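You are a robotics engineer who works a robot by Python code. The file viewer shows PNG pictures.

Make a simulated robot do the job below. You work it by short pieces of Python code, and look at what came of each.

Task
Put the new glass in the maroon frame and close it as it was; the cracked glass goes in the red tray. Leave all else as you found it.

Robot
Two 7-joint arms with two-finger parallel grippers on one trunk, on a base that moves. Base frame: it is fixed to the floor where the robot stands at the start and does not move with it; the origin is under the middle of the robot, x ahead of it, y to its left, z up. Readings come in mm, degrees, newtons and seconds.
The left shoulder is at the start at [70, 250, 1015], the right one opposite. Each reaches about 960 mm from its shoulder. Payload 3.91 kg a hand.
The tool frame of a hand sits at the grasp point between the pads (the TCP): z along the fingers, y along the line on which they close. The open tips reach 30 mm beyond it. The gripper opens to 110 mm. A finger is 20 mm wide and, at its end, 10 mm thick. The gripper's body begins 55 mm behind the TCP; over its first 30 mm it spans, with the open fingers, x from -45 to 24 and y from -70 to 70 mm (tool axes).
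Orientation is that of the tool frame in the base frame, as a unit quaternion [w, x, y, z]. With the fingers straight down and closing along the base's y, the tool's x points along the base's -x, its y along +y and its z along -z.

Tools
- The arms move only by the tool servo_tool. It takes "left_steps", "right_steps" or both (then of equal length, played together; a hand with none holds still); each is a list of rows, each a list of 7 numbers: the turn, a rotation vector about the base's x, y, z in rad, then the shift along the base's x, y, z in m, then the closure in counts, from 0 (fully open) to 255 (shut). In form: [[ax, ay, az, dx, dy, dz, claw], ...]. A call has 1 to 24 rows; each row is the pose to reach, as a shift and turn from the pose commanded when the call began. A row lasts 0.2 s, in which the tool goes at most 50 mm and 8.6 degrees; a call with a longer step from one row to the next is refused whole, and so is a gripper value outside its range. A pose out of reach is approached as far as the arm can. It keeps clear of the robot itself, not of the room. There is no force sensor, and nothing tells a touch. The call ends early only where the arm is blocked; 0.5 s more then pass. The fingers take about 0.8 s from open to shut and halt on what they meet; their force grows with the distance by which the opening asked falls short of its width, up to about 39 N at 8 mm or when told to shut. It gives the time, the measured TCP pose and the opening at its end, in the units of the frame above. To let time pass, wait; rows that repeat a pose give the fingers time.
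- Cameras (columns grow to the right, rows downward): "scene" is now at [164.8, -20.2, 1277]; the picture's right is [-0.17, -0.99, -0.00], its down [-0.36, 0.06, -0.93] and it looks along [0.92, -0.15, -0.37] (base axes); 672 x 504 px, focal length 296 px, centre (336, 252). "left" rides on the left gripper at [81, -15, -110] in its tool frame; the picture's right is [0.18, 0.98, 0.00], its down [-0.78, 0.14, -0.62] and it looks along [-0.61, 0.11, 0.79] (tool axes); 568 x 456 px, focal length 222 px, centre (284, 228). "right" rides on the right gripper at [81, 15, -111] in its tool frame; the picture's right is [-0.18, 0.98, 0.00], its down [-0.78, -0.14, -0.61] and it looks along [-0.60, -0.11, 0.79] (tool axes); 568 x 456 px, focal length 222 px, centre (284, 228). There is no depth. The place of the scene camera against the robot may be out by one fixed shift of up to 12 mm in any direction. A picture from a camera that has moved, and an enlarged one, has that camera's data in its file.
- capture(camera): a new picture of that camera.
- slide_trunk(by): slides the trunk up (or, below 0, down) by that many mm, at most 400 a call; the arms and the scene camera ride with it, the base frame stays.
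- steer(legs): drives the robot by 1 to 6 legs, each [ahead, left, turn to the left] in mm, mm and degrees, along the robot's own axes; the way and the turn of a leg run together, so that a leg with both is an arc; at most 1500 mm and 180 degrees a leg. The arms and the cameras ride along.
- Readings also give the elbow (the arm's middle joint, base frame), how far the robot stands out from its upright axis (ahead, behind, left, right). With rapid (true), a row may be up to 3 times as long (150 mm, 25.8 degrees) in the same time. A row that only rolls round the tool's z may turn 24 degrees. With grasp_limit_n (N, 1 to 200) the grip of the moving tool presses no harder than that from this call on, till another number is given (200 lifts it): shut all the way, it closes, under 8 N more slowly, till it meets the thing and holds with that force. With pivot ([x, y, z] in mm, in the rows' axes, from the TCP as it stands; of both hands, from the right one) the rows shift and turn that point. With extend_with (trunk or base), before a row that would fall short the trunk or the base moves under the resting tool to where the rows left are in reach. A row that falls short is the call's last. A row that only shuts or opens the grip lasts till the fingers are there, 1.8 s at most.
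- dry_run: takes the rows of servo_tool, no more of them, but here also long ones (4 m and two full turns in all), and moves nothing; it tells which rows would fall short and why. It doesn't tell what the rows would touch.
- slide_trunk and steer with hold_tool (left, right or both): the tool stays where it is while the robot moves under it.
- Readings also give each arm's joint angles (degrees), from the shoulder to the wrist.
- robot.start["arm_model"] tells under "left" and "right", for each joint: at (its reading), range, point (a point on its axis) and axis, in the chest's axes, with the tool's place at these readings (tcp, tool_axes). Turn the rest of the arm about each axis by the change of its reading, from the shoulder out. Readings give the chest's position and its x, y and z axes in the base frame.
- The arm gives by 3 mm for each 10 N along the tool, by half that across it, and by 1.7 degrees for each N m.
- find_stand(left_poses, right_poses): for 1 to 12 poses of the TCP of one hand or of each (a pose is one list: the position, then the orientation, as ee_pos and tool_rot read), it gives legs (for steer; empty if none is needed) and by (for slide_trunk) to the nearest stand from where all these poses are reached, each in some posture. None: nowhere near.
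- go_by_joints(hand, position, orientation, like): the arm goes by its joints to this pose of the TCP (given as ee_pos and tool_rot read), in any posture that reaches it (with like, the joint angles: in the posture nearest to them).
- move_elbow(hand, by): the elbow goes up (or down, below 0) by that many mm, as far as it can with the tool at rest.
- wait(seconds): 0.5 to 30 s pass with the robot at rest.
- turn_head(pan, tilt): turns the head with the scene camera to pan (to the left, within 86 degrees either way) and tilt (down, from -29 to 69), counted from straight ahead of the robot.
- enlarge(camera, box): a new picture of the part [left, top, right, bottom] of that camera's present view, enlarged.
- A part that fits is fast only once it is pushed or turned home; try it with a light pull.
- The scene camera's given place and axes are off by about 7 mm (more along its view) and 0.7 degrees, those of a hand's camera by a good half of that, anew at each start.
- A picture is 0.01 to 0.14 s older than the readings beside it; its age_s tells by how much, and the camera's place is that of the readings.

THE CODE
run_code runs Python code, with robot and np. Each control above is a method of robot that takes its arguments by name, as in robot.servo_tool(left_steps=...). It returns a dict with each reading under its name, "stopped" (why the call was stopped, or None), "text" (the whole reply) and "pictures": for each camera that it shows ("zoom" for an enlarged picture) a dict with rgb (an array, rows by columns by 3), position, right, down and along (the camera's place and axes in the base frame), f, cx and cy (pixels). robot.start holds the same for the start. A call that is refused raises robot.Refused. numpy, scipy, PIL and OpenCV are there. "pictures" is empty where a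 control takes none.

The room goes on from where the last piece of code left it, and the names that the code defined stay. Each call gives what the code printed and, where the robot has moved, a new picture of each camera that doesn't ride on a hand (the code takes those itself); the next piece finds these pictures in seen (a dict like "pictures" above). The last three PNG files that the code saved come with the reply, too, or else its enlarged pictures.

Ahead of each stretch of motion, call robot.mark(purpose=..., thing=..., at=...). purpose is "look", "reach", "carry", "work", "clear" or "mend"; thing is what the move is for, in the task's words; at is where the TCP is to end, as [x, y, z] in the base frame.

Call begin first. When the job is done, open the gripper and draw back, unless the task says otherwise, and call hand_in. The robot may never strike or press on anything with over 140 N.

Request:
begin()

```text
The code runs in /workdir/runs/start0.
clock: 0.0
left_ee_pos: [499.8, 11.0, 1033.9]
left_tool_rot: [-0.001, 0.0, 1.0, 0.001]
left_gripper_width: 110.1
left_joint angles: [96.1, 16.3, -65.0, 99.0, 100.7, -115.2, 86.4]
left_elbow: [458.2, 343.8, 1066.0]
right_ee_pos: [462.8, -345.7, 1025.0]
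right_tool_rot: [0.0, 0.0, 1.0, 0.0]
right_gripper_width: 110.1
right_joint angles: [99.5, 65.0, -68.3, 115.0, -72.4, 115.2, -125.3]
right_elbow: [252.6, -606.3, 1053.0]
trunk travel left (down, up): [-450.0, 490.0]
robot x, y, heading: [1.9, -0.9, 0.2]
stands out: [546.0, 290.0, 417.0, 686.0]
chest position: [3.3, -1.7, 1014.6]
chest axes: [[1.0, 0.0, -0.0037], [0.0, 1.0, 0.0013], [0.0037, -0.0013, 1.0]]
head pan, tilt: [-9.6, 21.5]
at 0 s; pictures: scene
```

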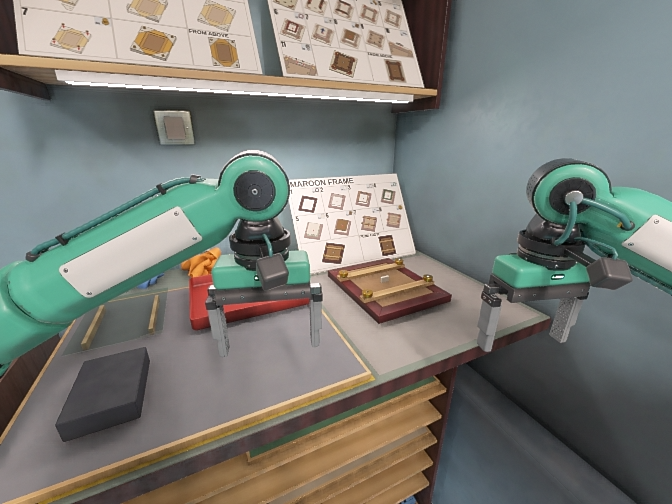

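```python
from PIL import Image
import json
def save(p,name,scale=1):
    im=Image.fromarray(np.asarray(p['rgb']).astype(np.uint8))
    if scale!=1: im=im.resize((int(im.width*scale),int(im.height*scale)),Image.LANCZOS)
    im.save(name)
print(robot.start.keys())
print(robot.start['text'])
r=robot.enlarge(camera='scene',box=[280,165,420,275]); save(r['pictures']['zoom'],'a.png'); print(r['text'])
r=robot.enlarge(camera='scene',box=[320,240,460,335]); save(r['pictures']['zoom'],'b.png')
r=robot.enlarge(camera='scene',box=[30,240,230,390]); save(r['pictures']['zoom'],'c.png')
print({k:v for k,v in r['pictures']['zoom'].items() if k!='rgb'}, r['pictures']['zoom']['rgb'].shape)
print(robot.start['arm_model'])
```

```text
dict_keys(['stopped', 'text', 'clock', 'left_ee_pos', 'left_tool_rot', 'left_gripper_width', 'left_joint angles', 'left_elbow', 'right_ee_pos', 'right_tool_rot', 'right_gripper_width', 'right_joint angles', 'right_elbow', 'trunk travel left (down, up)', 'robot x, y, heading', 'stands out', 'chest position', 'chest axes', 'head pan, tilt', 'pictures', 'arm_model'])
clock: 0.0
left_ee_pos: [499.8, 11.0, 1033.9]
left_tool_rot: [-0.001, 0.0, 1.0, 0.001]
left_gripper_width: 110.1
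left_joint angles: [96.1, 16.3, -65.0, 99.0, 100.7, -115.2, 86.4]
left_elbow: [458.2, 343.8, 1066.0]
right_ee_pos: [462.8, -345.7, 1025.0]
right_tool_rot: [0.0, 0.0, 1.0, 0.0]
right_gripper_width: 110.1
right_joint angles: [99.5, 65.0, -68.3, 115.0, -72.4, 115.2, -125.3]
right_elbow: [252.6, -606.3, 1053.0]
trunk travel left (down, up): [-450.0, 490.0]
robot x, y, heading: [1.9, -0.9, 0.2]
stands out: [546.0, 290.0, 417.0, 686.0]
chest position: [3.3, -1.7, 1014.6]
chest axes: [[1.0, 0.0, -0.0037], [0.0, 1.0, 0.0013], [0.0037, -0.0013, 1.0]]
head pan, tilt: [-9.6, 21.5]
4.58 times; it has an f, cx and cy of its own
{'position': array([ 164.8,  -20.2, 1277. ]), 'right': array([-1.664e-01, -9.861e-01, -7.000e-04]), 'down': array([-0.3648,  0.0622, -0.929 ]), 'along': array([ 0.9161, -0.1543, -0.3701]), 'f': 995.7, 'cx': 1028.2, 'cy': 40.3, 'age_s': 0.116} (504, 672, 3)
{'left': {'at': [96.09, 16.27, -64.97, 98.96, 100.67, -115.21, 86.35], 'range': [[-66.0, 170.0], [-23.0, 147.0], [-147.0, 147.0], [2.0, 144.0], [-164.0, 164.0], [-115.0, 115.0], [-172.0, 172.0]], 'point': [[66.2, 175.7, 0.4], [66.2, 251.3, 0.3], [180.7, 285.0, 12.9], [452.0, 346.0, 51.2], [478.0, 242.0, 105.3], [491.8, 15.0, 212.9], [492.1, 15.0, 157.9]], 'axis': [[0.0, -1.0, 0.0013], [-0.1097, 0.0013, 0.994], [-0.9542, -0.2803, -0.105], [0.2172, -0.4073, -0.8871], [-0.0548, 0.9023, -0.4277], [-0.998, -0.0636, -0.0064], [-0.0065, 0.0016, 1.0]], 'slides': [False, False, False, False, False, False, False], 'tcp': [493.0, 14.7, 22.9], 'tool_axes': [[-1.0, -0.0001, -0.0065], [-0.0001, 1.0, -0.0016], [0.0065, -0.0016, -1.0]]}, 'right': {'at': [99.52, 65.01, -68.29, 115.01, -72.36, 115.22, -125.26], 'range': [[-66.0, 170.0], [-23.0, 147.0], [-147.0, 147.0], [2.0, 144.0], [-164.0, 164.0], [-115.0, 115.0], [-172.0,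 172.0]], 'point': [[66.2, -173.1, 0.8], [66.2, -248.7, 0.9], [116.2, -357.4, 9.6], [248.1, -603.3, 40.1], [323.7, -528.9, 96.4], [454.4, -342.9, 204.1], [454.7, -343.0, 149.1]], 'axis': [[0.0, -1.0, 0.0013], [0.169, -0.0013, -0.9856], [0.4164, -0.9063, 0.0726], [-0.4875, -0.1552, 0.8592], [0.5195, 0.7394, 0.4283], [-0.8165, 0.5773, -0.0064], [0.0066, -0.0018, -1.0]], 'slides': [False, False, False, False, False, False, False], 'tcp': [455.6, -343.2, 14.1], 'tool_axes': [[-1.0, 0.0001, -0.0066], [0.0001, 1.0, -0.0018], [0.0066, -0.0018, -1.0]]}}
at 0 s; pictures: a.png, b.png, c.png
```

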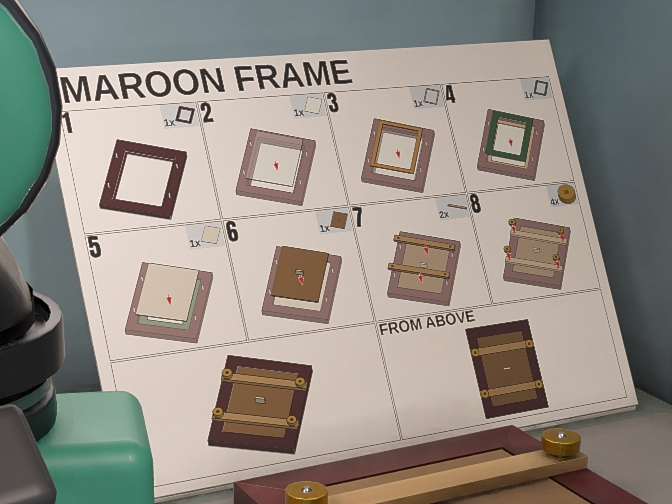

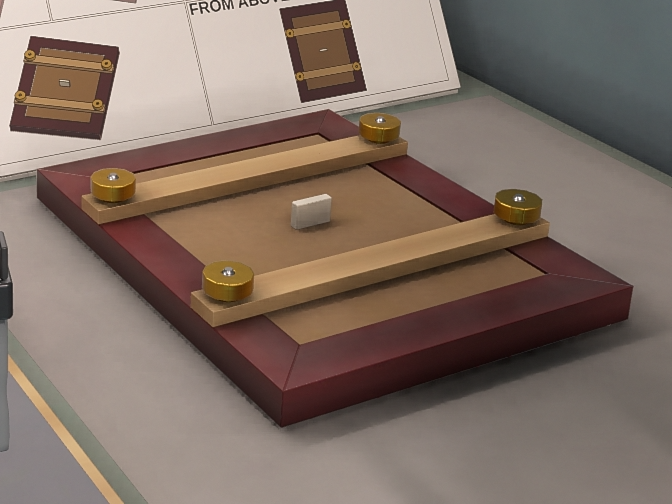

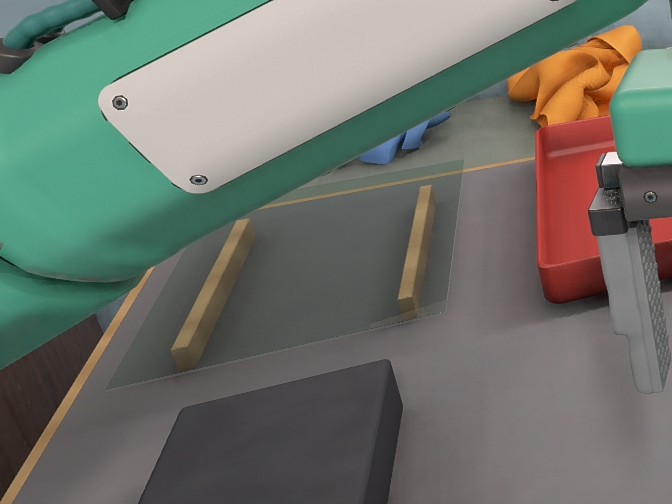

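```python
r=robot.enlarge(camera='scene',box=[285,180,350,229]); save(r['pictures']['zoom'],'a.png')
r=robot.enlarge(camera='scene',box=[345,175,410,224]); save(r['pictures']['zoom'],'b.png')
r=robot.enlarge(camera='scene',box=[310,210,420,270]); save(r['pictures']['zoom'],'c.png')
```

```text
at 0 s; pictures: a.png, b.png, c.png
```

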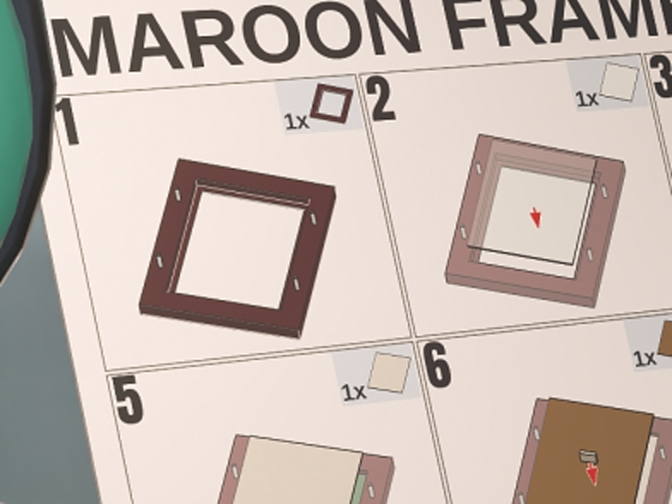

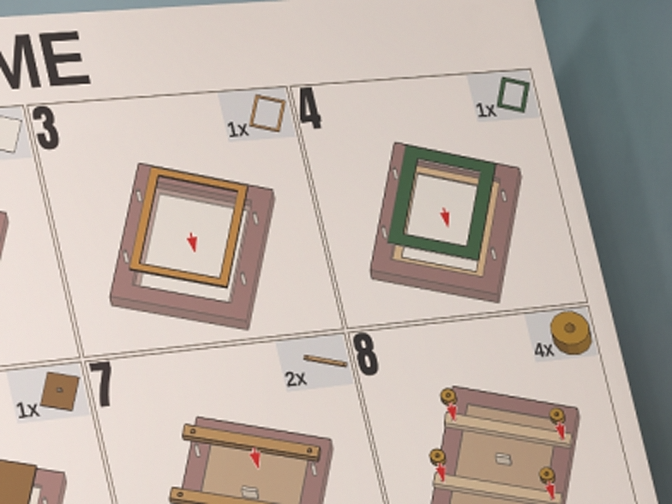

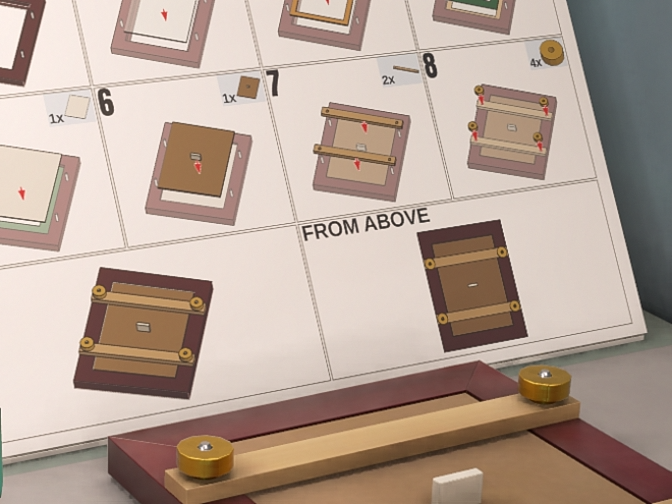

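```python
L0=robot.capture(camera='left'); print(L0['text']); save(L0['pictures']['left'],'a.png',1.5)
R0=robot.capture(camera='right'); save(R0['pictures']['right'],'b.png',1.5)
S0=robot.capture(camera='scene'); save(S0['pictures']['scene'],'c.png',2)
for p in (L0['pictures']['left'],R0['pictures']['right'],S0['pictures']['scene']): print({k:v for k,v in p.items() if k!='rgb'})
```

```text
taken
{'position': array([ 421.2,   -3.6, 1144. ]), 'right': array([-1.791e-01,  9.838e-01, -3.000e-04]), 'down': array([0.776 , 0.1415, 0.6147]), 'along': array([ 0.6048,  0.1098, -0.7888]), 'f': 222.2, 'cx': 284.0, 'cy': 228.0, 'age_s': 0.111}
{'position': array([ 383.3, -331.7, 1133.4]), 'right': array([1.786e-01, 9.839e-01, 2.000e-04]), 'down': array([ 0.7756, -0.141 ,  0.6152]), 'along': array([ 0.6054, -0.1098, -0.7883]), 'f': 222.2, 'cx': 284.0, 'cy': 228.0, 'age_s': 0.123}
{'position': array([ 164.8,  -20.2, 1277. ]), 'right': array([-1.664e-01, -9.861e-01, -7.000e-04]), 'down': array([-0.3648,  0.0622, -0.929 ]), 'along': array([ 0.9161, -0.1543, -0.3701]), 'f': 296.3, 'cx': 336.0, 'cy': 252.0, 'age_s': 0.116}
at 0 s; pictures: a.png, b.png, c.png
```

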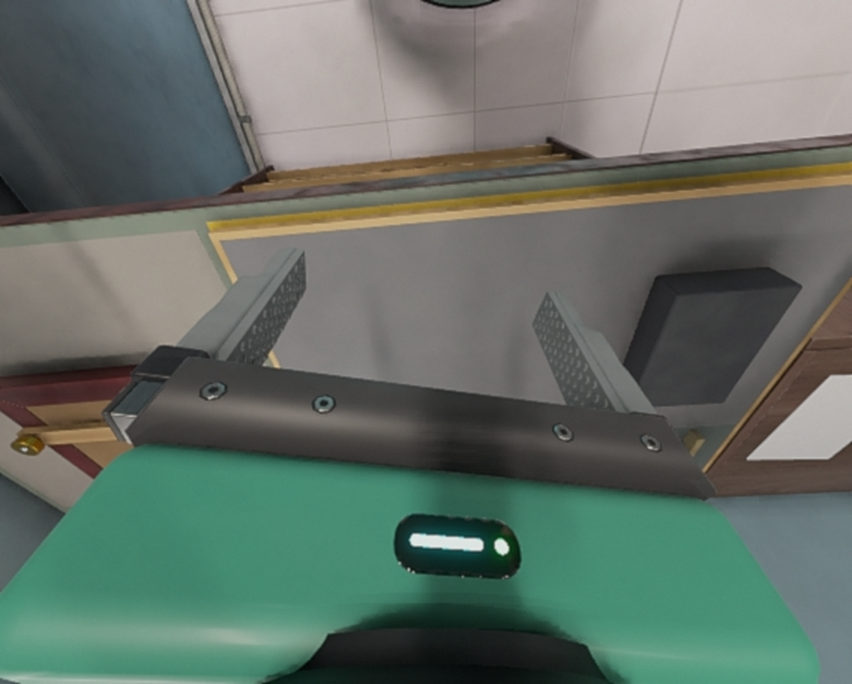

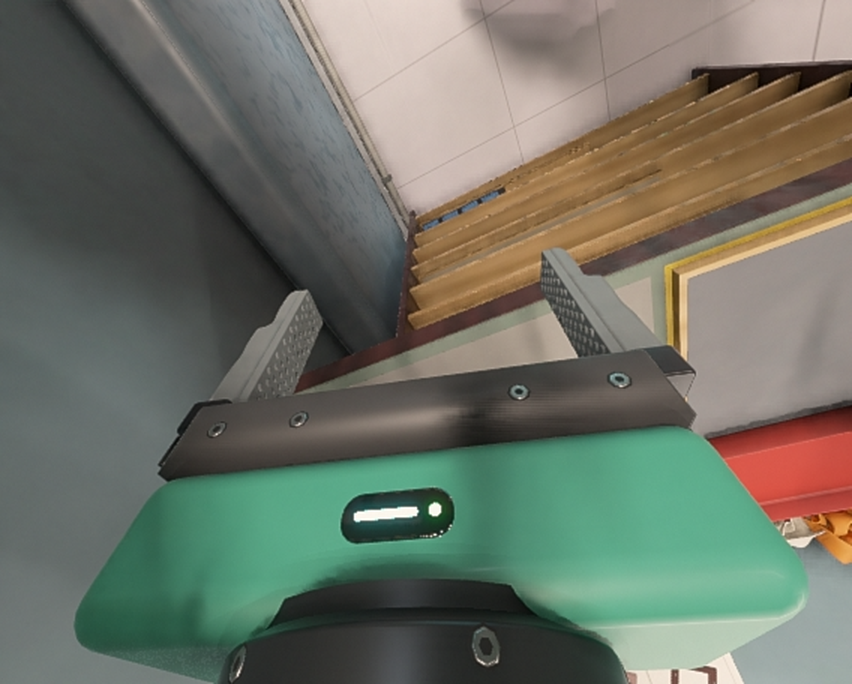

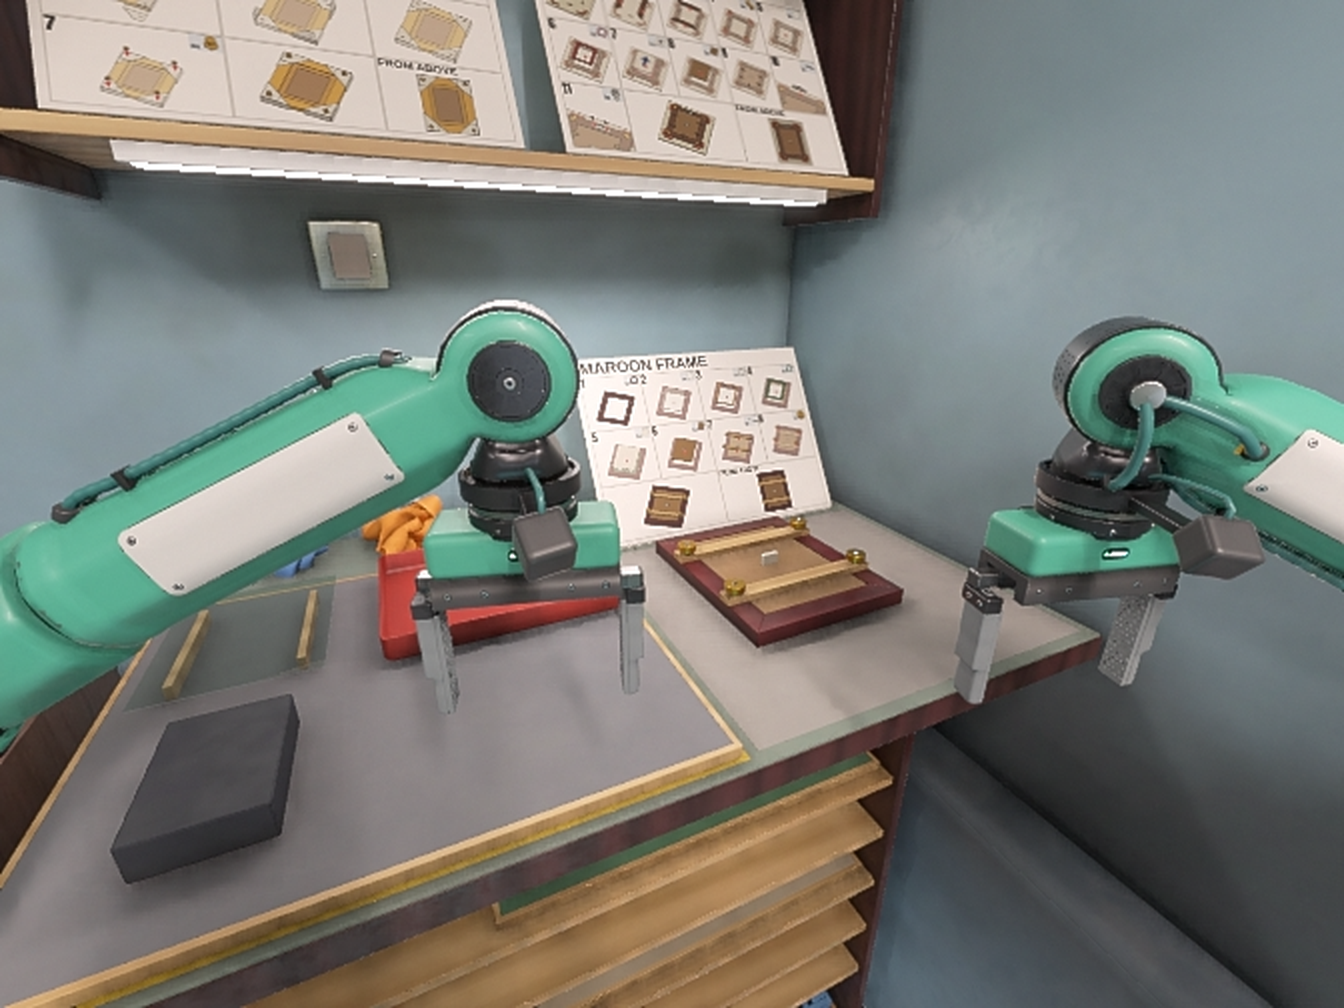

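```python
def ray(p,u,v):
    d=p['along']+p['right']*(u-p['cx'])/p['f']+p['down']*(v-p['cy'])/p['f']
    return np.array(p['position'],float), d/np.linalg.norm(d)
def onz(p,u,v,z):
    o,d=ray(p,u,v); return o+d*(z-o[2])/d[2]
def tri(*obs):
    A=np.zeros((3,3));b=np.zeros(3);rs=[]
    for p,u,v in obs:
        o,d=ray(p,u,v);M=np.eye(3)-np.outer(d,d);A+=M;b+=M@o;rs.append((o,M))
    x=np.linalg.solve(A,b)
    return x,[round(float(np.linalg.norm(M@(x-o))),1) for o,M in rs]
def proj(p,X):
    d=np.array(X,float)-p['position']; z=d@p['along']
    return np.array([p['cx']+p['f']*(d@p['right'])/z, p['cy']+p['f']*(d@p['down'])/z])
def zoom(cam,box,name=None,scale=1):
    r=robot.enlarge(camera=cam,box=[int(round(b)) for b in box]); p=r['pictures']['zoom']
    if name: save(p,name,scale)
    return p
np.set_printoptions(precision=1,suppress=True)
za=zoom('scene',[320,335,432,419],'a.png')
zb=zoom('left',[100,120,195,196],'b.png')
zc=zoom('right',[400,140,495,216],'c.png')
```

```text
at 0 s; pictures: a.png, b.png, c.png
```

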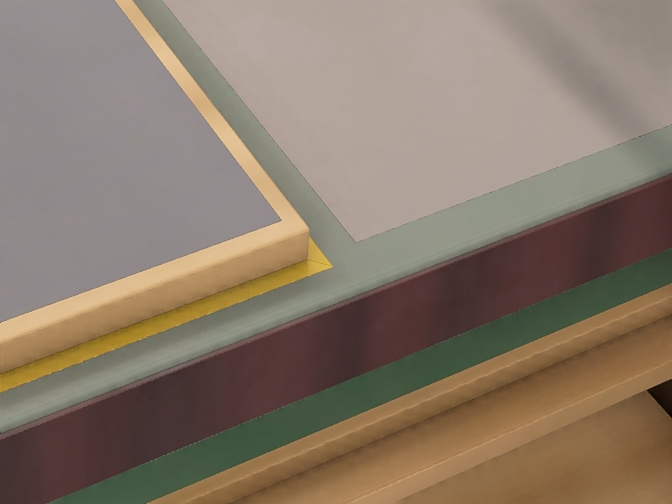

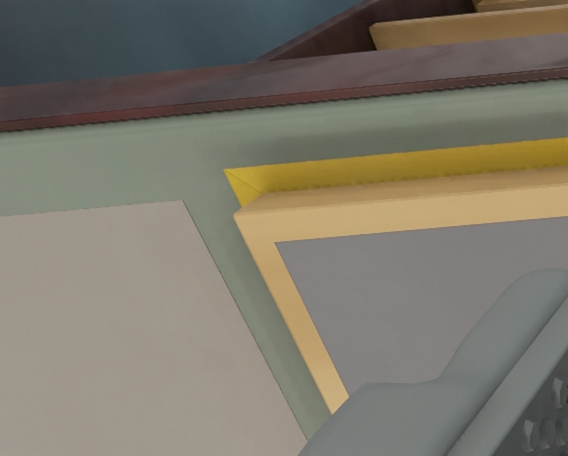

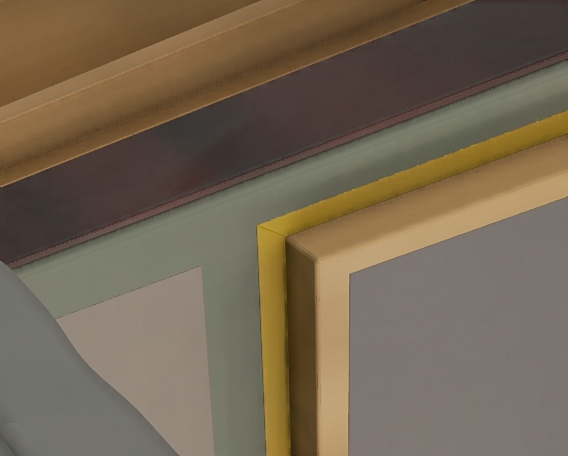

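```python
print('grey corner',tri((za,282,221),(zb,275,242),(zc,350,274)), tri((zb,275,242),(zc,350,274)))
print('tape corner',tri((za,333,266),(zb,224,170),(zc,257,226)), tri((zb,224,170),(zc,257,226)))
print('paper corner',tri((za,356,242),(zb,184,200),(zc,201,267)), tri((zb,184,200),(zc,201,267)))
za2=zoom('scene',[45,335,175,448],'a.png')
zb2=zoom('left',[410,165,545,280],'b.png')
zc2=zoom('left',[0,230,110,330],'c.png')
```

```text
grey corner (array([ 547.3, -143.1,  891. ]), [5.7, 2.3, 3.8]) (array([ 545.6, -145.4,  889.2]), [0.8, 0.8])
tape corner (array([ 539.5, -156.6,  879.5]), [5.7, 2.3, 3.8]) (array([ 537.8, -159. ,  877.7]), [0.7, 0.7])
paper corner (array([ 547.3, -165.9,  879.4]), [5.7, 2.3, 3.7]) (array([ 545.6, -168.2,  877.6]), [0.6, 0.6])
at 0 s; pictures: a.png, b.png, c.png
```

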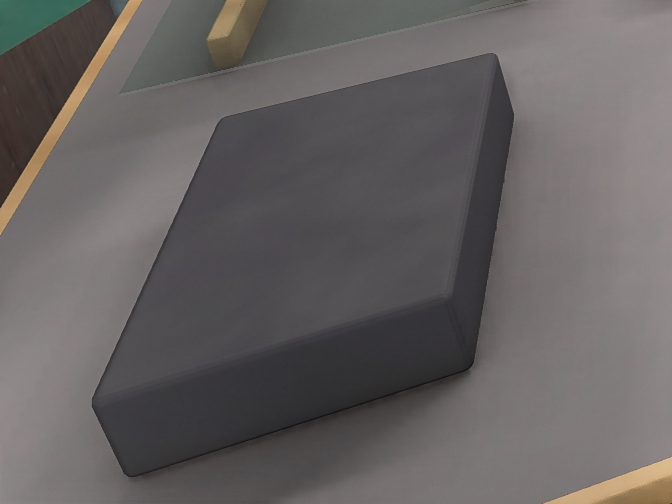

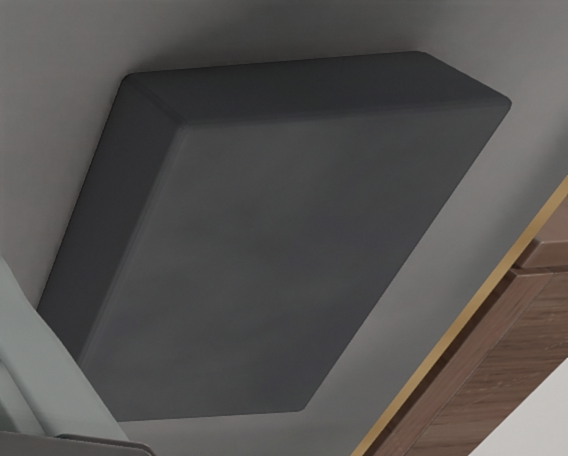

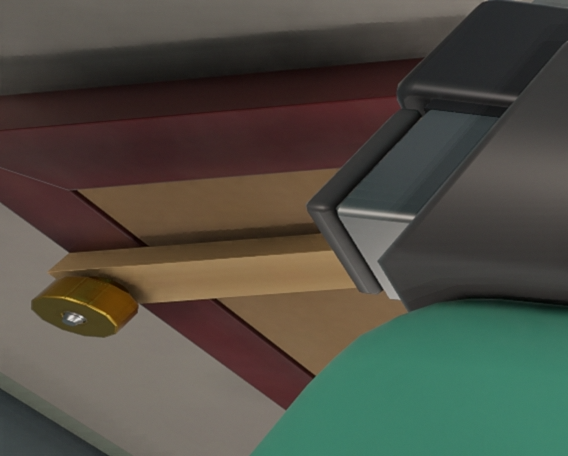

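```python
zf=zoom('scene',[320,240,460,335])
zg=zoom('scene',[30,240,230,390])
print('nut near right',tri((zf,519,198),(zc2,72,318)))
print('opening corner near right',tri((zf,548,274),(zc2,75,191)))
for n,(u,v) in dict(nl=(283,427),nr=(628,318),fl=(39,197)).items(): print('frame bottom',n,onz(zf,u,v,880))
for z in (900,905):
  for n,(u,v) in dict(nl=(282,391),nr=(633,286),fl=(37,170),fr=(330,109),inl=(300,345),inr=(548,274),ifr=(320,134)).items(): print('frame top',z,n,onz(zf,u,v,z))
print('block',tri((za2,452,298),(zb2,180,124)),tri((za2,92,402),(zb2,513,101)),tri((za2,219,118),(zb2,303,411)),tri((za2,473,368),(zb2,126,74)),tri((za2,130,478),(zb2,422,50)))
for n,(u,v) in dict(a=(106,389),b=(444,313),c=(464,159)).items(): print('glass',n,onz(zg,u,v,905))
for n,(u,v) in dict(a=(178,372),b=(197,368),c=(402,318),d=(416,315)).items(): print('strip',n,onz(zg,u,v,891))
zt=zoom('scene',[175,255,330,345],'a.png')
zu=zoom('scene',[0,0,260,100],'b.png')
zv=zoom('scene',[260,0,450,110],'c.png')
```

```text
nut near right (array([ 798.1, -366.3,  937.3]), [0.8, 0.8])
opening corner near right (array([ 758.4, -365.9,  913.6]), [0.5, 0.5])
frame bottom nl [ 700.1 -208.2  880. ]
frame bottom nr [ 763.2 -418.2  880. ]
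frame bottom fl [ 958.8 -129.9  880. ]
frame top 900 nl [ 700.2 -206.7  900. ]
frame top 900 nr [ 762.3 -417.5  900. ]
frame top 900 fl [ 956.2 -128.5  900. ]
frame top 900 fr [1019.1 -339.4  900. ]
frame top 900 inl [ 736.6 -227.1  900. ]
frame top 900 inr [ 781.7 -379.4  900. ]
frame top 900 ifr [ 979.7 -319.1  900. ]
frame top 905 nl [ 693.1 -204.2  905. ]
frame top 905 nr [ 754.4 -412.2  905. ]
frame top 905 fl [ 945.7 -127.   905. ]
frame top 905 fr [1007.7 -335.2  905. ]
frame top 905 inl [ 729.  -224.3  905. ]
frame top 905 inr [ 773.5 -374.6  905. ]
frame top 905 ifr [ 968.9 -315.1  905. ]
block (array([509.6, 200.5, 931.6]), [2.4, 2.4]) (array([487.2, 285.1, 932.1]), [2.7, 2.7]) (array([609.8, 321. , 930.2]), [2.8, 2.8]) (array([508.5, 200.4, 903.2]), [2.3, 2.3]) (array([486.5, 284. , 901.9]), [2.7, 2.7])
glass a [669.4 397.8 905. ]
glass b [709.5 242.8 905. ]
glass c [913.4 298.7 905. ]
strip a [697.3 382.5 891. ]
strip b [699.2 373.9 891. ]
strip c [729.  276.4 891. ]
strip d [730.7 269.1 891. ]
at 0 s; pictures: a.png, b.png, c.png
```

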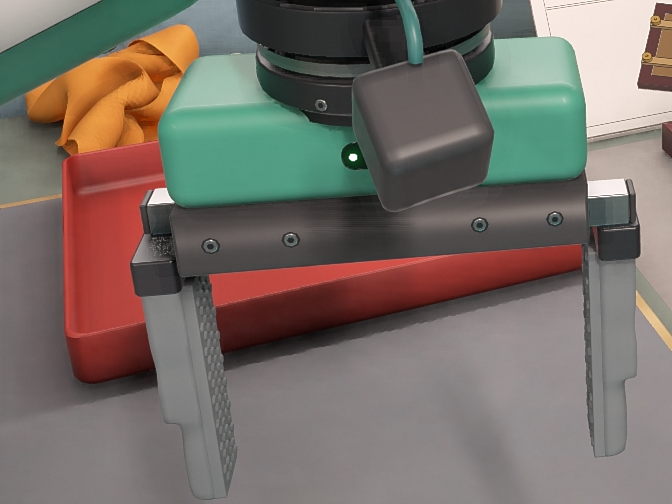

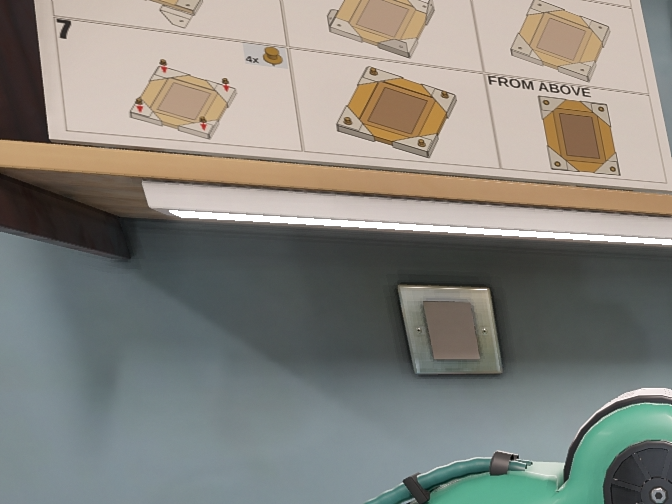

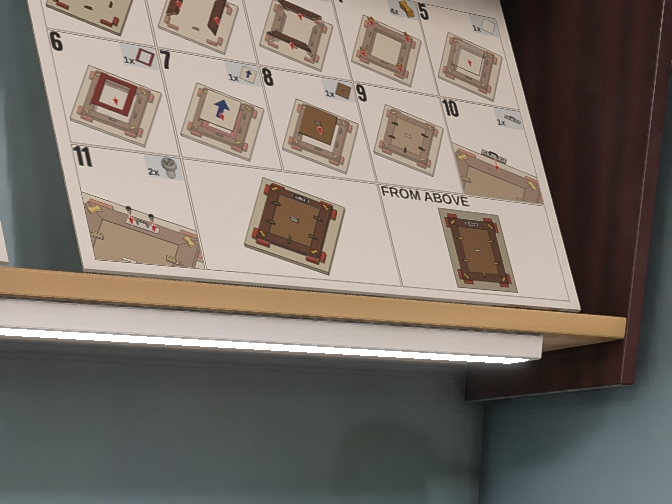

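```python
import time
S=S0['pictures']['scene'];Lp=L0['pictures']['left'];Rp=R0['pictures']['right']
# bench direction from the left camera: tape edge
a=onz(Lp,208/1.5,223/1.5,878);b=onz(Lp,851/1.5,163/1.5,878)
th=np.degrees(np.arctan2(*( (b-a)[[1,0]])))-90;print(a,b,th)
TH=np.radians(th)
def uv(p): 
    p=np.array(p,float);return np.array([p[0]*np.cos(TH)+p[1]*np.sin(TH),-p[0]*np.sin(TH)+p[1]*np.cos(TH),p[2]])
print('bench edge',uv(onz(Lp,0,225/1.5,878)),uv(onz(Lp,851/1.5,147/1.5,878)))
print('bench right front',uv(onz(S,550,318,886)),'back right',uv(onz(S,418,252,886)))
print('floor wall R',uv(onz(Rp,300/1.5,0,0)),uv(onz(Rp,405/1.5,205/1.5,0)),uv(onz(Rp,355/1.5,100/1.5,0)))
print('floor wall L',uv(onz(Lp,210/1.5,0,0)),uv(onz(Lp,265/1.5,165/1.5,0)))
print('base front',uv(onz(Lp,460/1.5,6/1.5,0)),onz(Lp,460/1.5,6/1.5,0),onz(Lp,460/1.5,6/1.5,200))
print('cabinet feet',uv(onz(Lp,270/1.5,166/1.5,0)),uv(onz(Lp,550/1.5,138/1.5,0)),uv(onz(Rp,413/1.5,213/1.5,0)),uv(onz(Rp,693/1.5,70/1.5,0)))
# wall corner ray
for (u,v) in [(396,115),(394,170),(437,92),(440,108),(0,65)]:
    o,d=ray(S,u,v); print((u,v),[uv(o+d*t).round() for t in (700,800,900,1000,1100,1200)])
print('board left edge',uv(onz(Lp,710/1.5,470/1.5,890)),uv(onz(Lp,851/1.5,283/1.5,890)))
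r=robot.dry_run(right_steps=[[0,0,0,0.1,0.1,0,0]]);print(r)
za=zoom('left',[440,150,568,340],'a.png')
zb=zoom('right',[0,0,330,260],'b.png')
zc=zoom('scene',[0,300,130,420],'c.png')
```

```text
[ 538.6 -157.8  878. ] [411.6 302.6 878. ] 15.421544832525555
bench edge [ 464.1 -460.7  878. ] [466.7 175.3 878. ]
bench right front [ 466.4 -748.4  886. ] back right [ 919.2 -742.4  886. ]
floor wall R [  11.2 -626.3    0. ] [ 537.3 -620.8    0. ] [ 232.1 -614.7    0. ]
floor wall L [ 202.3 -622.2    0. ] [ 561.  -627.4    0. ]
base front [266.4 -20.3   0. ] [262.2  51.2   0. ] [290.   41.6 200. ]
cabinet feet [ 565.1 -613.1    0. ] [566.5 236.4   0. ] [ 571.3 -608.9    0. ] [564.5 223.3   0. ]
(396, 115) [array([ 723., -469., 1314.]), array([ 804., -526., 1319.]), array([ 886., -584., 1325.]), array([ 967., -642., 1330.]), array([1049., -700., 1335.]), array([1130., -758., 1341.])]
(394, 170) [array([ 718., -470., 1202.]), array([ 799., -528., 1191.]), array([ 880., -586., 1181.]), array([ 960., -644., 1170.]), array([1041., -702., 1159.]), array([1122., -760., 1148.])]
(437, 92) [array([ 672., -527., 1354.]), array([ 746., -593., 1366.]), array([ 820., -660., 1377.]), array([ 894., -726., 1388.]), array([ 968., -792., 1399.]), array([1042., -858., 1410.])]
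(440, 108) [array([ 668., -536., 1326.]), array([ 741., -603., 1333.]), array([ 815., -671., 1340.]), array([ 888., -738., 1347.]), array([ 962., -806., 1354.]), array([1035., -873., 1361.])]
(0, 65) [array([ 808.,  166., 1370.]), array([ 902.,  199., 1383.]), array([ 996.,  231., 1396.]), array([1089.,  264., 1409.]), array([1183.,  297., 1423.]), array([1276.,  330., 1436.])]
board left edge [859.7 236.8 890. ] [571.  231.7 890. ]
{'stopped': None, 'text': 'every row is in reach', 'every row is in reach': '', 'pictures': {}}
at 0 s; pictures: scene, a.png, b.png, c.png
```

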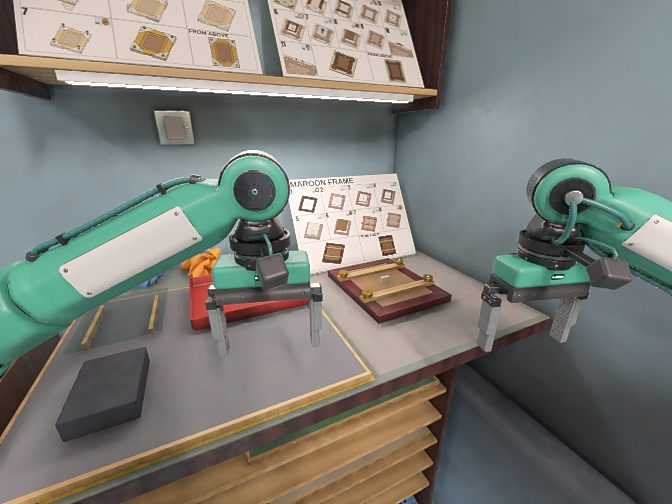

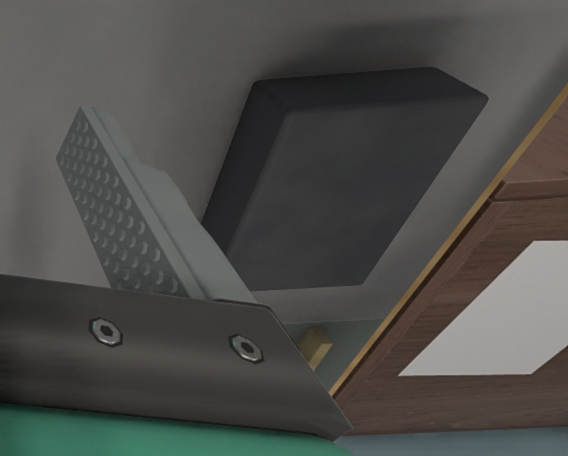

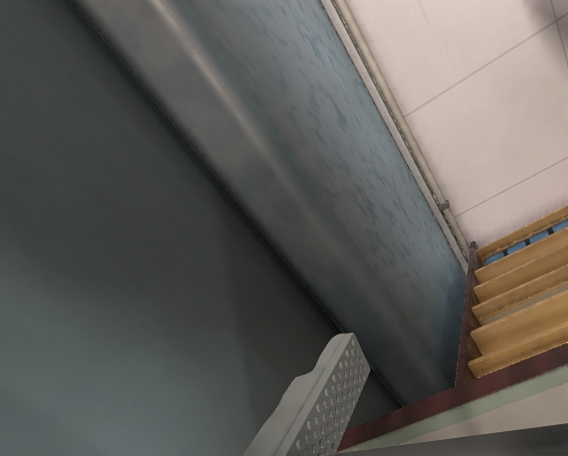

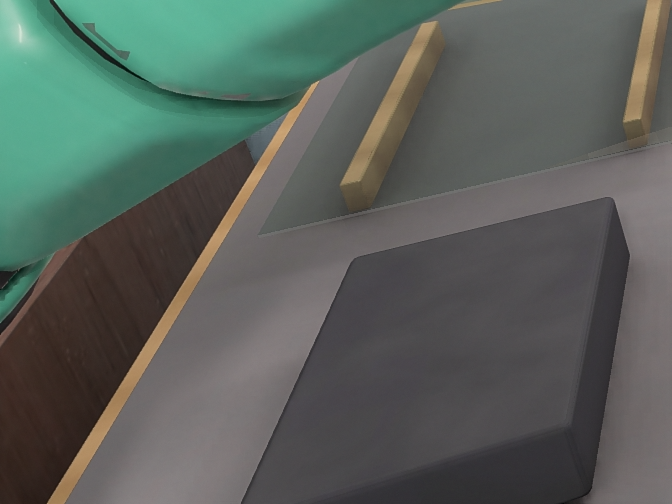

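```python
from scipy.spatial.transform import Rotation as Rot
from scipy.optimize import least_squares
AM=robot.start['arm_model']
def fk(h,q):
    m=AM[h];R=np.eye(3);t=np.zeros(3);pts=[]
    for i in range(7):
        a=np.array(m['axis'][i]);a/=np.linalg.norm(a);p=np.array(m['point'][i])
        pts.append(R@p+t)
        Ri=Rot.from_rotvec(a*np.radians(q[i]-m['at'][i])).as_matrix()
        t=R@(p-Ri@p)+t;R=R@Ri
    return R@np.array(m['tcp'])+t, R@np.array(m['tool_axes']).T, pts
def Rz(d): return Rot.from_euler('z',d,degrees=True).as_matrix()
RD=np.diag([-1.,1,-1])
def ik(h,P,R,q0,elb_z=None,w=0.02):
    lo,hi=np.array(AM[h]['range']).T
    def f(q):
        p,r,pts=fk(h,q)
        e=[*(p-P),*(Rot.from_matrix(r@R.T).as_rotvec()*300)]
        if elb_z is not None: e.append(0.05*(pts[3][2]-elb_z))
        return np.r_[e,w*(q-q0)*0.1]
    s=least_squares(f,np.clip(q0,lo+.1,hi-.1),bounds=(lo,hi))
    p,r,pts=fk(h,s.x)
    return s.x,np.linalg.norm(p-P),pts
print(fk('left',AM['left']['at'])[:2])
for n,p in dict(blk=(548.5,260,0),glass=(790,348,0),frame=(858,-273,0)).items(): print(n,uv(p))
def test(bu,bv,hd,cz):
    print('stand',bu,bv,hd,cz)
    for n,h,P,yaw in [('frameL','left',(755,-384,915),-90),('frameR','right',(755,-622,915),90),('nutfar','right',(815,-595,945),0),('nutfarL','right',(815,-410,945),0),('blkL','left',(598,224,930),-90),('blkR','right',(598,-14,930),90),('glL','left',(855,213,930),-90),('glR','right',(855,38,930),90)]:
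        Pc=Rz(-hd)@(np.array(P)-[bu,bv,cz]);R=Rz(yaw-hd)@RD
        q0=np.array(AM[h]['at']);q0[6]=0
        q,e,pts=ik(h,Pc,R,q0,elb_z=P[2]+190-cz)
        print(' ',n,round(e,1),q.round(),'elbow',(Rz(hd)@pts[3]+[bu,bv,cz]).round())
test(190,-120,0,1300)
test(190,-150,0,1250)
```

```text
(array([493. ,  14.7,  22.9]), array([[-1., -0.,  0.],
       [-0.,  1., -0.],
       [-0., -0., -1.]]))
blk [597.9 104.8   0. ]
glass [854.1 125.4   0. ]
frame [ 754.5 -491.3    0. ]
stand 190 -120 0 1300
  frameL 9.0 [ 68. -23. -89.  43.  69. -81. -23.] elbow [ 590.  -44. 1165.]
  frameR 0.0 [  30.   55.  -31.   86. -120.   92.  103.] elbow [ 391. -691. 1105.]
  nutfar 0.0 [  47.   52.  -46.   78. -116.   91. -165.] elbow [ 453. -675. 1135.]
  nutfarL 0.0 [  55.   43.  -62.   87. -115.   91. -141.] elbow [ 514. -626. 1135.]
  blkL 0.0 [ 18.  63. -37. 124.  59. -92. -43.] elbow [ 331.  481. 1120.]
  blkR 0.2 [  43.    2.  -71.  100. -136.  109.  172.] elbow [ 536. -363. 1014.]
  glL 0.0 [ 54.  39. -56.  76.  61. -91. -62.] elbow [ 521.  372. 1120.]
  glR 0.0 [  58.  -23.  -40.   35. -157.   93.  131.] elbow [ 572. -201. 1120.]
stand 190 -150 0 1250
  frameL 0.0 [ 66. -19. -77.  51.  59. -92. -22.] elbow [ 598.  -48. 1105.]
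  frameR 0.0 [  41.   61.  -45.   92. -111.   91.  112.] elbow [ 404. -741. 1105.]
  nutfar 0.0 [  58.   56.  -60.   83. -107.   91. -157.] elbow [ 466. -719. 1135.]
  nutfarL 0.0 [  66.   43.  -73.   91. -107.   91. -135.] elbow [ 539. -657. 1135.]
  blkL 0.0 [ 21.  70. -35. 126.  68. -91. -45.] elbow [ 325.  474. 1120.]
  blkR 2.4 [  44.   -4.  -67.   99. -136.  115.  172.] elbow [ 541. -350.  974.]
  glL 0.0 [ 62.  45. -64.  78.  70. -91. -62.] elbow [ 521.  372. 1120.]
  glR 0.1 [  68.  -23.  -59.   31. -134.   91.  138.] elbow [ 596. -227. 1127.]
at 0 s; pictures: none, as the robot has not moved
```

```python
import pickle
ST={'r':robot.start}
def quatR(q): return Rot.from_quat([q[1],q[2],q[3],q[0]]).as_matrix()
def pose(h,r=None):
    r=r or ST['r']; return np.array(r[h+'_ee_pos'],float),quatR(r[h+'_tool_rot'])
def yawof(R): return np.degrees(np.arctan2(-R[1,0],-R[0,0]))
CMD={h:dict(p=pose(h)[0],R=RD.copy(),c=0) for h in('left','right')}
def show(r=None):
    r=r or ST['r']
    print('t',r.get('clock'),'stopped',r['stopped'],'base',r.get('robot x, y, heading'),'chest z',r['chest position'][2])
    for h in('left','right'):
        p,R=pose(h,r); e=Rot.from_matrix(R@CMD[h]['R'].T).as_rotvec(degrees=True)
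        print(' ',h,p,'err',p-CMD[h]['p'],'rot err',e.round(2).tolist(),'yaw %.1f'%yawof(R),'w',r[h+'_gripper_width'],'q',np.round(r[h+'_joint angles']).astype(int).tolist(),'elb uv',uv(r[h+'_elbow']).round())
def claw(w): return float(np.clip(255*(1-w/110.),0,255))
def ease(n,a=0.3):
    t=np.linspace(0,1,2001);v=np.minimum(1,np.minimum(t,1-t)/a);s=np.cumsum(v);s=(s-s[0])/(s[-1]-s[0])
    return np.interp(np.arange(1,n+1)/n,t,s)
def send(rows,dry=False,**kw):
    # rows: {hand: array n x 7 (rotvec rad, shift m, claw)} relative to the commanded pose
    a={h+'_steps':np.asarray(x,float).tolist() for h,x in rows.items()}
    if dry: return robot.dry_run(**a)['text']
    r=robot.servo_tool(**a,**kw); ST['r']=r
    for h,x in rows.items():
        x=np.asarray(x,float)[-1]
        CMD[h]['p']=CMD[h]['p']+x[3:6]*1000;CMD[h]['R']=Rot.from_rotvec(x[:3]).as_matrix()@CMD[h]['R'];CMD[h]['c']=x[6]
    if r['stopped']: print('STOPPED',r['text'])
    return r
from scipy.interpolate import CubicSpline
def path(h,pts,n,dyaw=0,c=None,cwin=(0,1),ywin=(0,1),rad=25,a=0.3):
    # polyline with rounded corners from the commanded place through pts
    P=[CMD[h]['p']]+[np.array(p,float) for p in pts];Q=[P[0]]
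    for i in range(1,len(P)-1):
        d0=P[i]-P[i-1];d1=P[i+1]-P[i];l0=np.linalg.norm(d0);l1=np.linalg.norm(d1)
        A=P[i]-d0/l0*min(rad,l0/2);B=P[i]+d1/l1*min(rad,l1/2)
        Q+=[(1-t)**2*A+2*t*(1-t)*P[i]+t*t*B for t in np.linspace(0,1,12)]
    Q.append(P[-1]);Q=np.array(Q);L=np.r_[0,np.cumsum(np.linalg.norm(np.diff(Q,axis=0),axis=1))]
    s=ease(n,a);X=np.stack([np.interp(s*L[-1],L,Q[:,k]) for k in range(3)],1) if L[-1]>1e-9 else np.tile(P[0],(n,1))
    w=lambda win:np.clip((s-win[0])/(win[1]-win[0]),0,1)
    rows=np.zeros((n,7));rows[:,2]=np.radians(dyaw)*w(ywin);rows[:,3:6]=(X-P[0])/1000
    c0=CMD[h]['c'];rows[:,6]=c0 if c is None else c0+(c-c0)*w(cwin)
    return rows
def steps(rows):
    d=np.diff(np.vstack([np.zeros(7),rows]),axis=0)
    return round(np.linalg.norm(d[:,3:6],axis=1).max()*1000,1),round(np.degrees(np.linalg.norm(d[:,:3],axis=1).max()),1)
PICS=[]
def grab(cam,name=None,scale=1,box=None):
    r=robot.capture(camera=cam) if box is None else robot.enlarge(camera=cam,box=[int(round(b)) for b in box])
    p=dict(r['pictures'][cam if box is None else 'zoom']);p['cam']=cam
    if cam!='scene': p['tp'],p['tR']=pose(cam);p['cp'],p['cR']=CMD[cam]['p'].copy(),CMD[cam]['R'].copy();p['w']=ST['r'][cam+'_gripper_width']
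    p['id']=len(PICS);PICS.append(p)
    if name: save(p,name,scale)
    return p
rows=path('right',[[590,-280,1030]],6,c=claw(60))
print(steps(rows),send({'right':rows},dry=True))
robot.mark(purpose='reach',thing='near right nut of the maroon frame',at=[590,-280,1030])
r=send({'right':rows});print(r['text']);show()
```

```text
(np.float64(34.1), np.float64(0.0)) every row is in reach
clock: 2.4
left_ee_pos: [500.1, 11.1, 1034.2]
left_tool_rot: [-0.001, 0.0, 1.0, 0.001]
left_gripper_width: 110.1
left_joint angles: [96.0, 16.3, -65.1, 99.0, 100.6, -115.2, 86.4]
left_elbow: [455.0, 343.4, 1065.9]
right_ee_pos: [588.5, -278.3, 1030.0]
right_tool_rot: [0.001, 0.001, 1.0, 0.0]
right_gripper_width: 60.2
right_joint angles: [111.2, 47.6, -89.1, 94.0, -74.4, 105.1, -131.4]
right_elbow: [338.0, -532.7, 1120.4]
right joints allow a turn about the tool's z of: [310.0, -40.0]
trunk travel left (down, up): [-450.0, 490.0]
robot x, y, heading: [1.9, -0.9, 0.2]
stands out: [644.0, 290.0, 417.0, 607.0]
chest position: [4.3, -1.4, 1016.9]
chest axes: [[1.0, 0.0001, -0.0041], [-0.0001, 1.0, 0.001], [0.0041, -0.001, 1.0]]
head pan, tilt: [-9.6, 21.5]
t 2.4 stopped None base [1.9, -0.9, 0.2] chest z 1016.9
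  left [ 500.1   11.1 1034.2] err [0.3 0.1 0.3] rot err [0.11, 0.11, 0.0] yaw 0.0 w 110.1 q [96, 16, -65, 99, 101, -115, 86] elb uv [ 530.  210. 1066.]
  right [ 588.5 -278.3 1030. ] err [-1.5  1.7  0. ] rot err [0.0, -0.11, -0.11] yaw -0.1 w 60.2 q [111, 48, -89, 94, -74, 105, -131] elb uv [ 184. -603. 1120.]
at 2 s; pictures: scene
```

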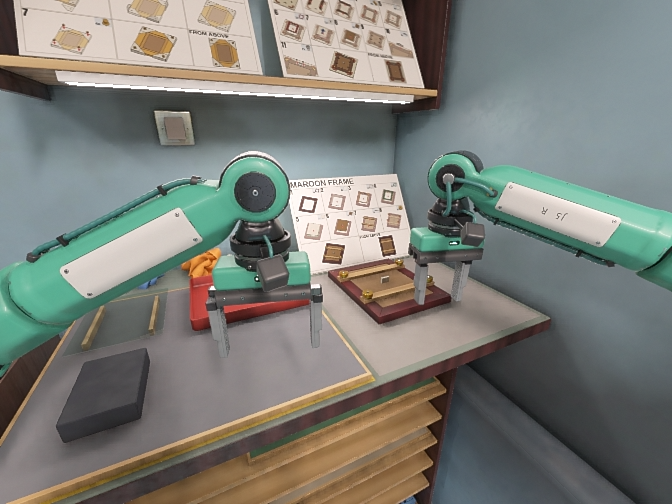

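```python
for c in ('scene','left','right'): grab(c)
robot.mark(purpose='reach',thing='nuts of the maroon frame',at=[590,-280,1030])
r=robot.slide_trunk(by=380,hold_tool='both');ST['r']=r;print(r['text']);show()
```

```text
clock: 8.5
left_ee_pos: [499.7, 12.0, 1032.4]
left_tool_rot: [-0.001, 0.0, 1.0, 0.001]
left_gripper_width: 110.1
left_joint angles: [66.5, 21.1, -87.6, 102.1, 67.2, -88.7, 80.8]
left_elbow: [420.2, 376.2, 1241.4]
right_ee_pos: [590.1, -277.7, 1029.9]
right_tool_rot: [0.001, 0.0, 1.0, 0.0]
right_gripper_width: 60.2
right_joint angles: [81.9, 48.0, -104.3, 96.6, -98.4, 70.4, -129.1]
right_elbow: [349.9, -533.6, 1346.5]
trunk travel left (down, up): [-830.0, 110.0]
robot x, y, heading: [1.9, -0.9, 0.2]
stands out: [645.0, 290.0, 437.0, 616.0]
chest position: [5.9, -0.2, 1392.7]
chest axes: [[1.0, 0.0, -0.0041], [0.0, 1.0, 0.0009], [0.0041, -0.0009, 1.0]]
head pan, tilt: [-9.6, 21.5]
t 8.5 stopped None base [1.9, -0.9, 0.2] chest z 1392.7
  left [ 499.7   12.  1032.4] err [-0.1  1.  -1.5] rot err [0.11, 0.11, 0.0] yaw 0.0 w 110.1 q [66, 21, -88, 102, 67, -89, 81] elb uv [ 505.  251. 1241.]
  right [ 590.1 -277.7 1029.9] err [ 0.1  2.3 -0.1] rot err [0.0, -0.11, 0.0] yaw -0.0 w 60.2 q [82, 48, -104, 97, -98, 70, -129] elb uv [ 195. -607. 1346.]
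at 9 s; pictures: scene
```

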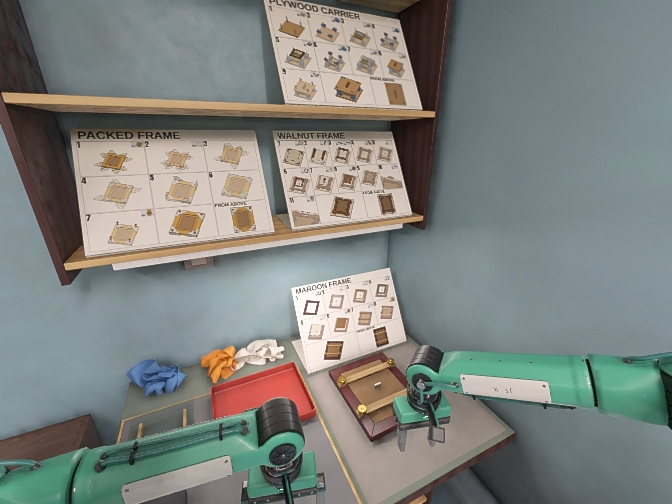

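```python
S1=grab('scene')
z1=grab('scene','a.png',box=[195,345,345,445])
z2=grab('scene','b.png',box=[315,340,440,450])
z3=grab('scene','c.png',box=[100,340,230,450])
print('shelf side bottom R',uv(tri((S1,421,229),(S,440,108))[0]),'shelf front R',uv(tri((S1,423,216),(S,437,90))[0]))
print('wall corner under shelf',uv(tri((S1,388,233),(S,397,113))[0]),'bench corner',uv(tri((S1,516,433),(S,550,318))[0]))
```

```text
shelf side bottom R [ 914.7 -750.8 1348.9] shelf front R [ 917.2 -744.7 1396.2]
wall corner under shelf [ 965.9 -642.4 1335.3] bench corner [ 472.8 -766.5  876.1]
at 9 s; pictures: a.png, b.png, c.png
```

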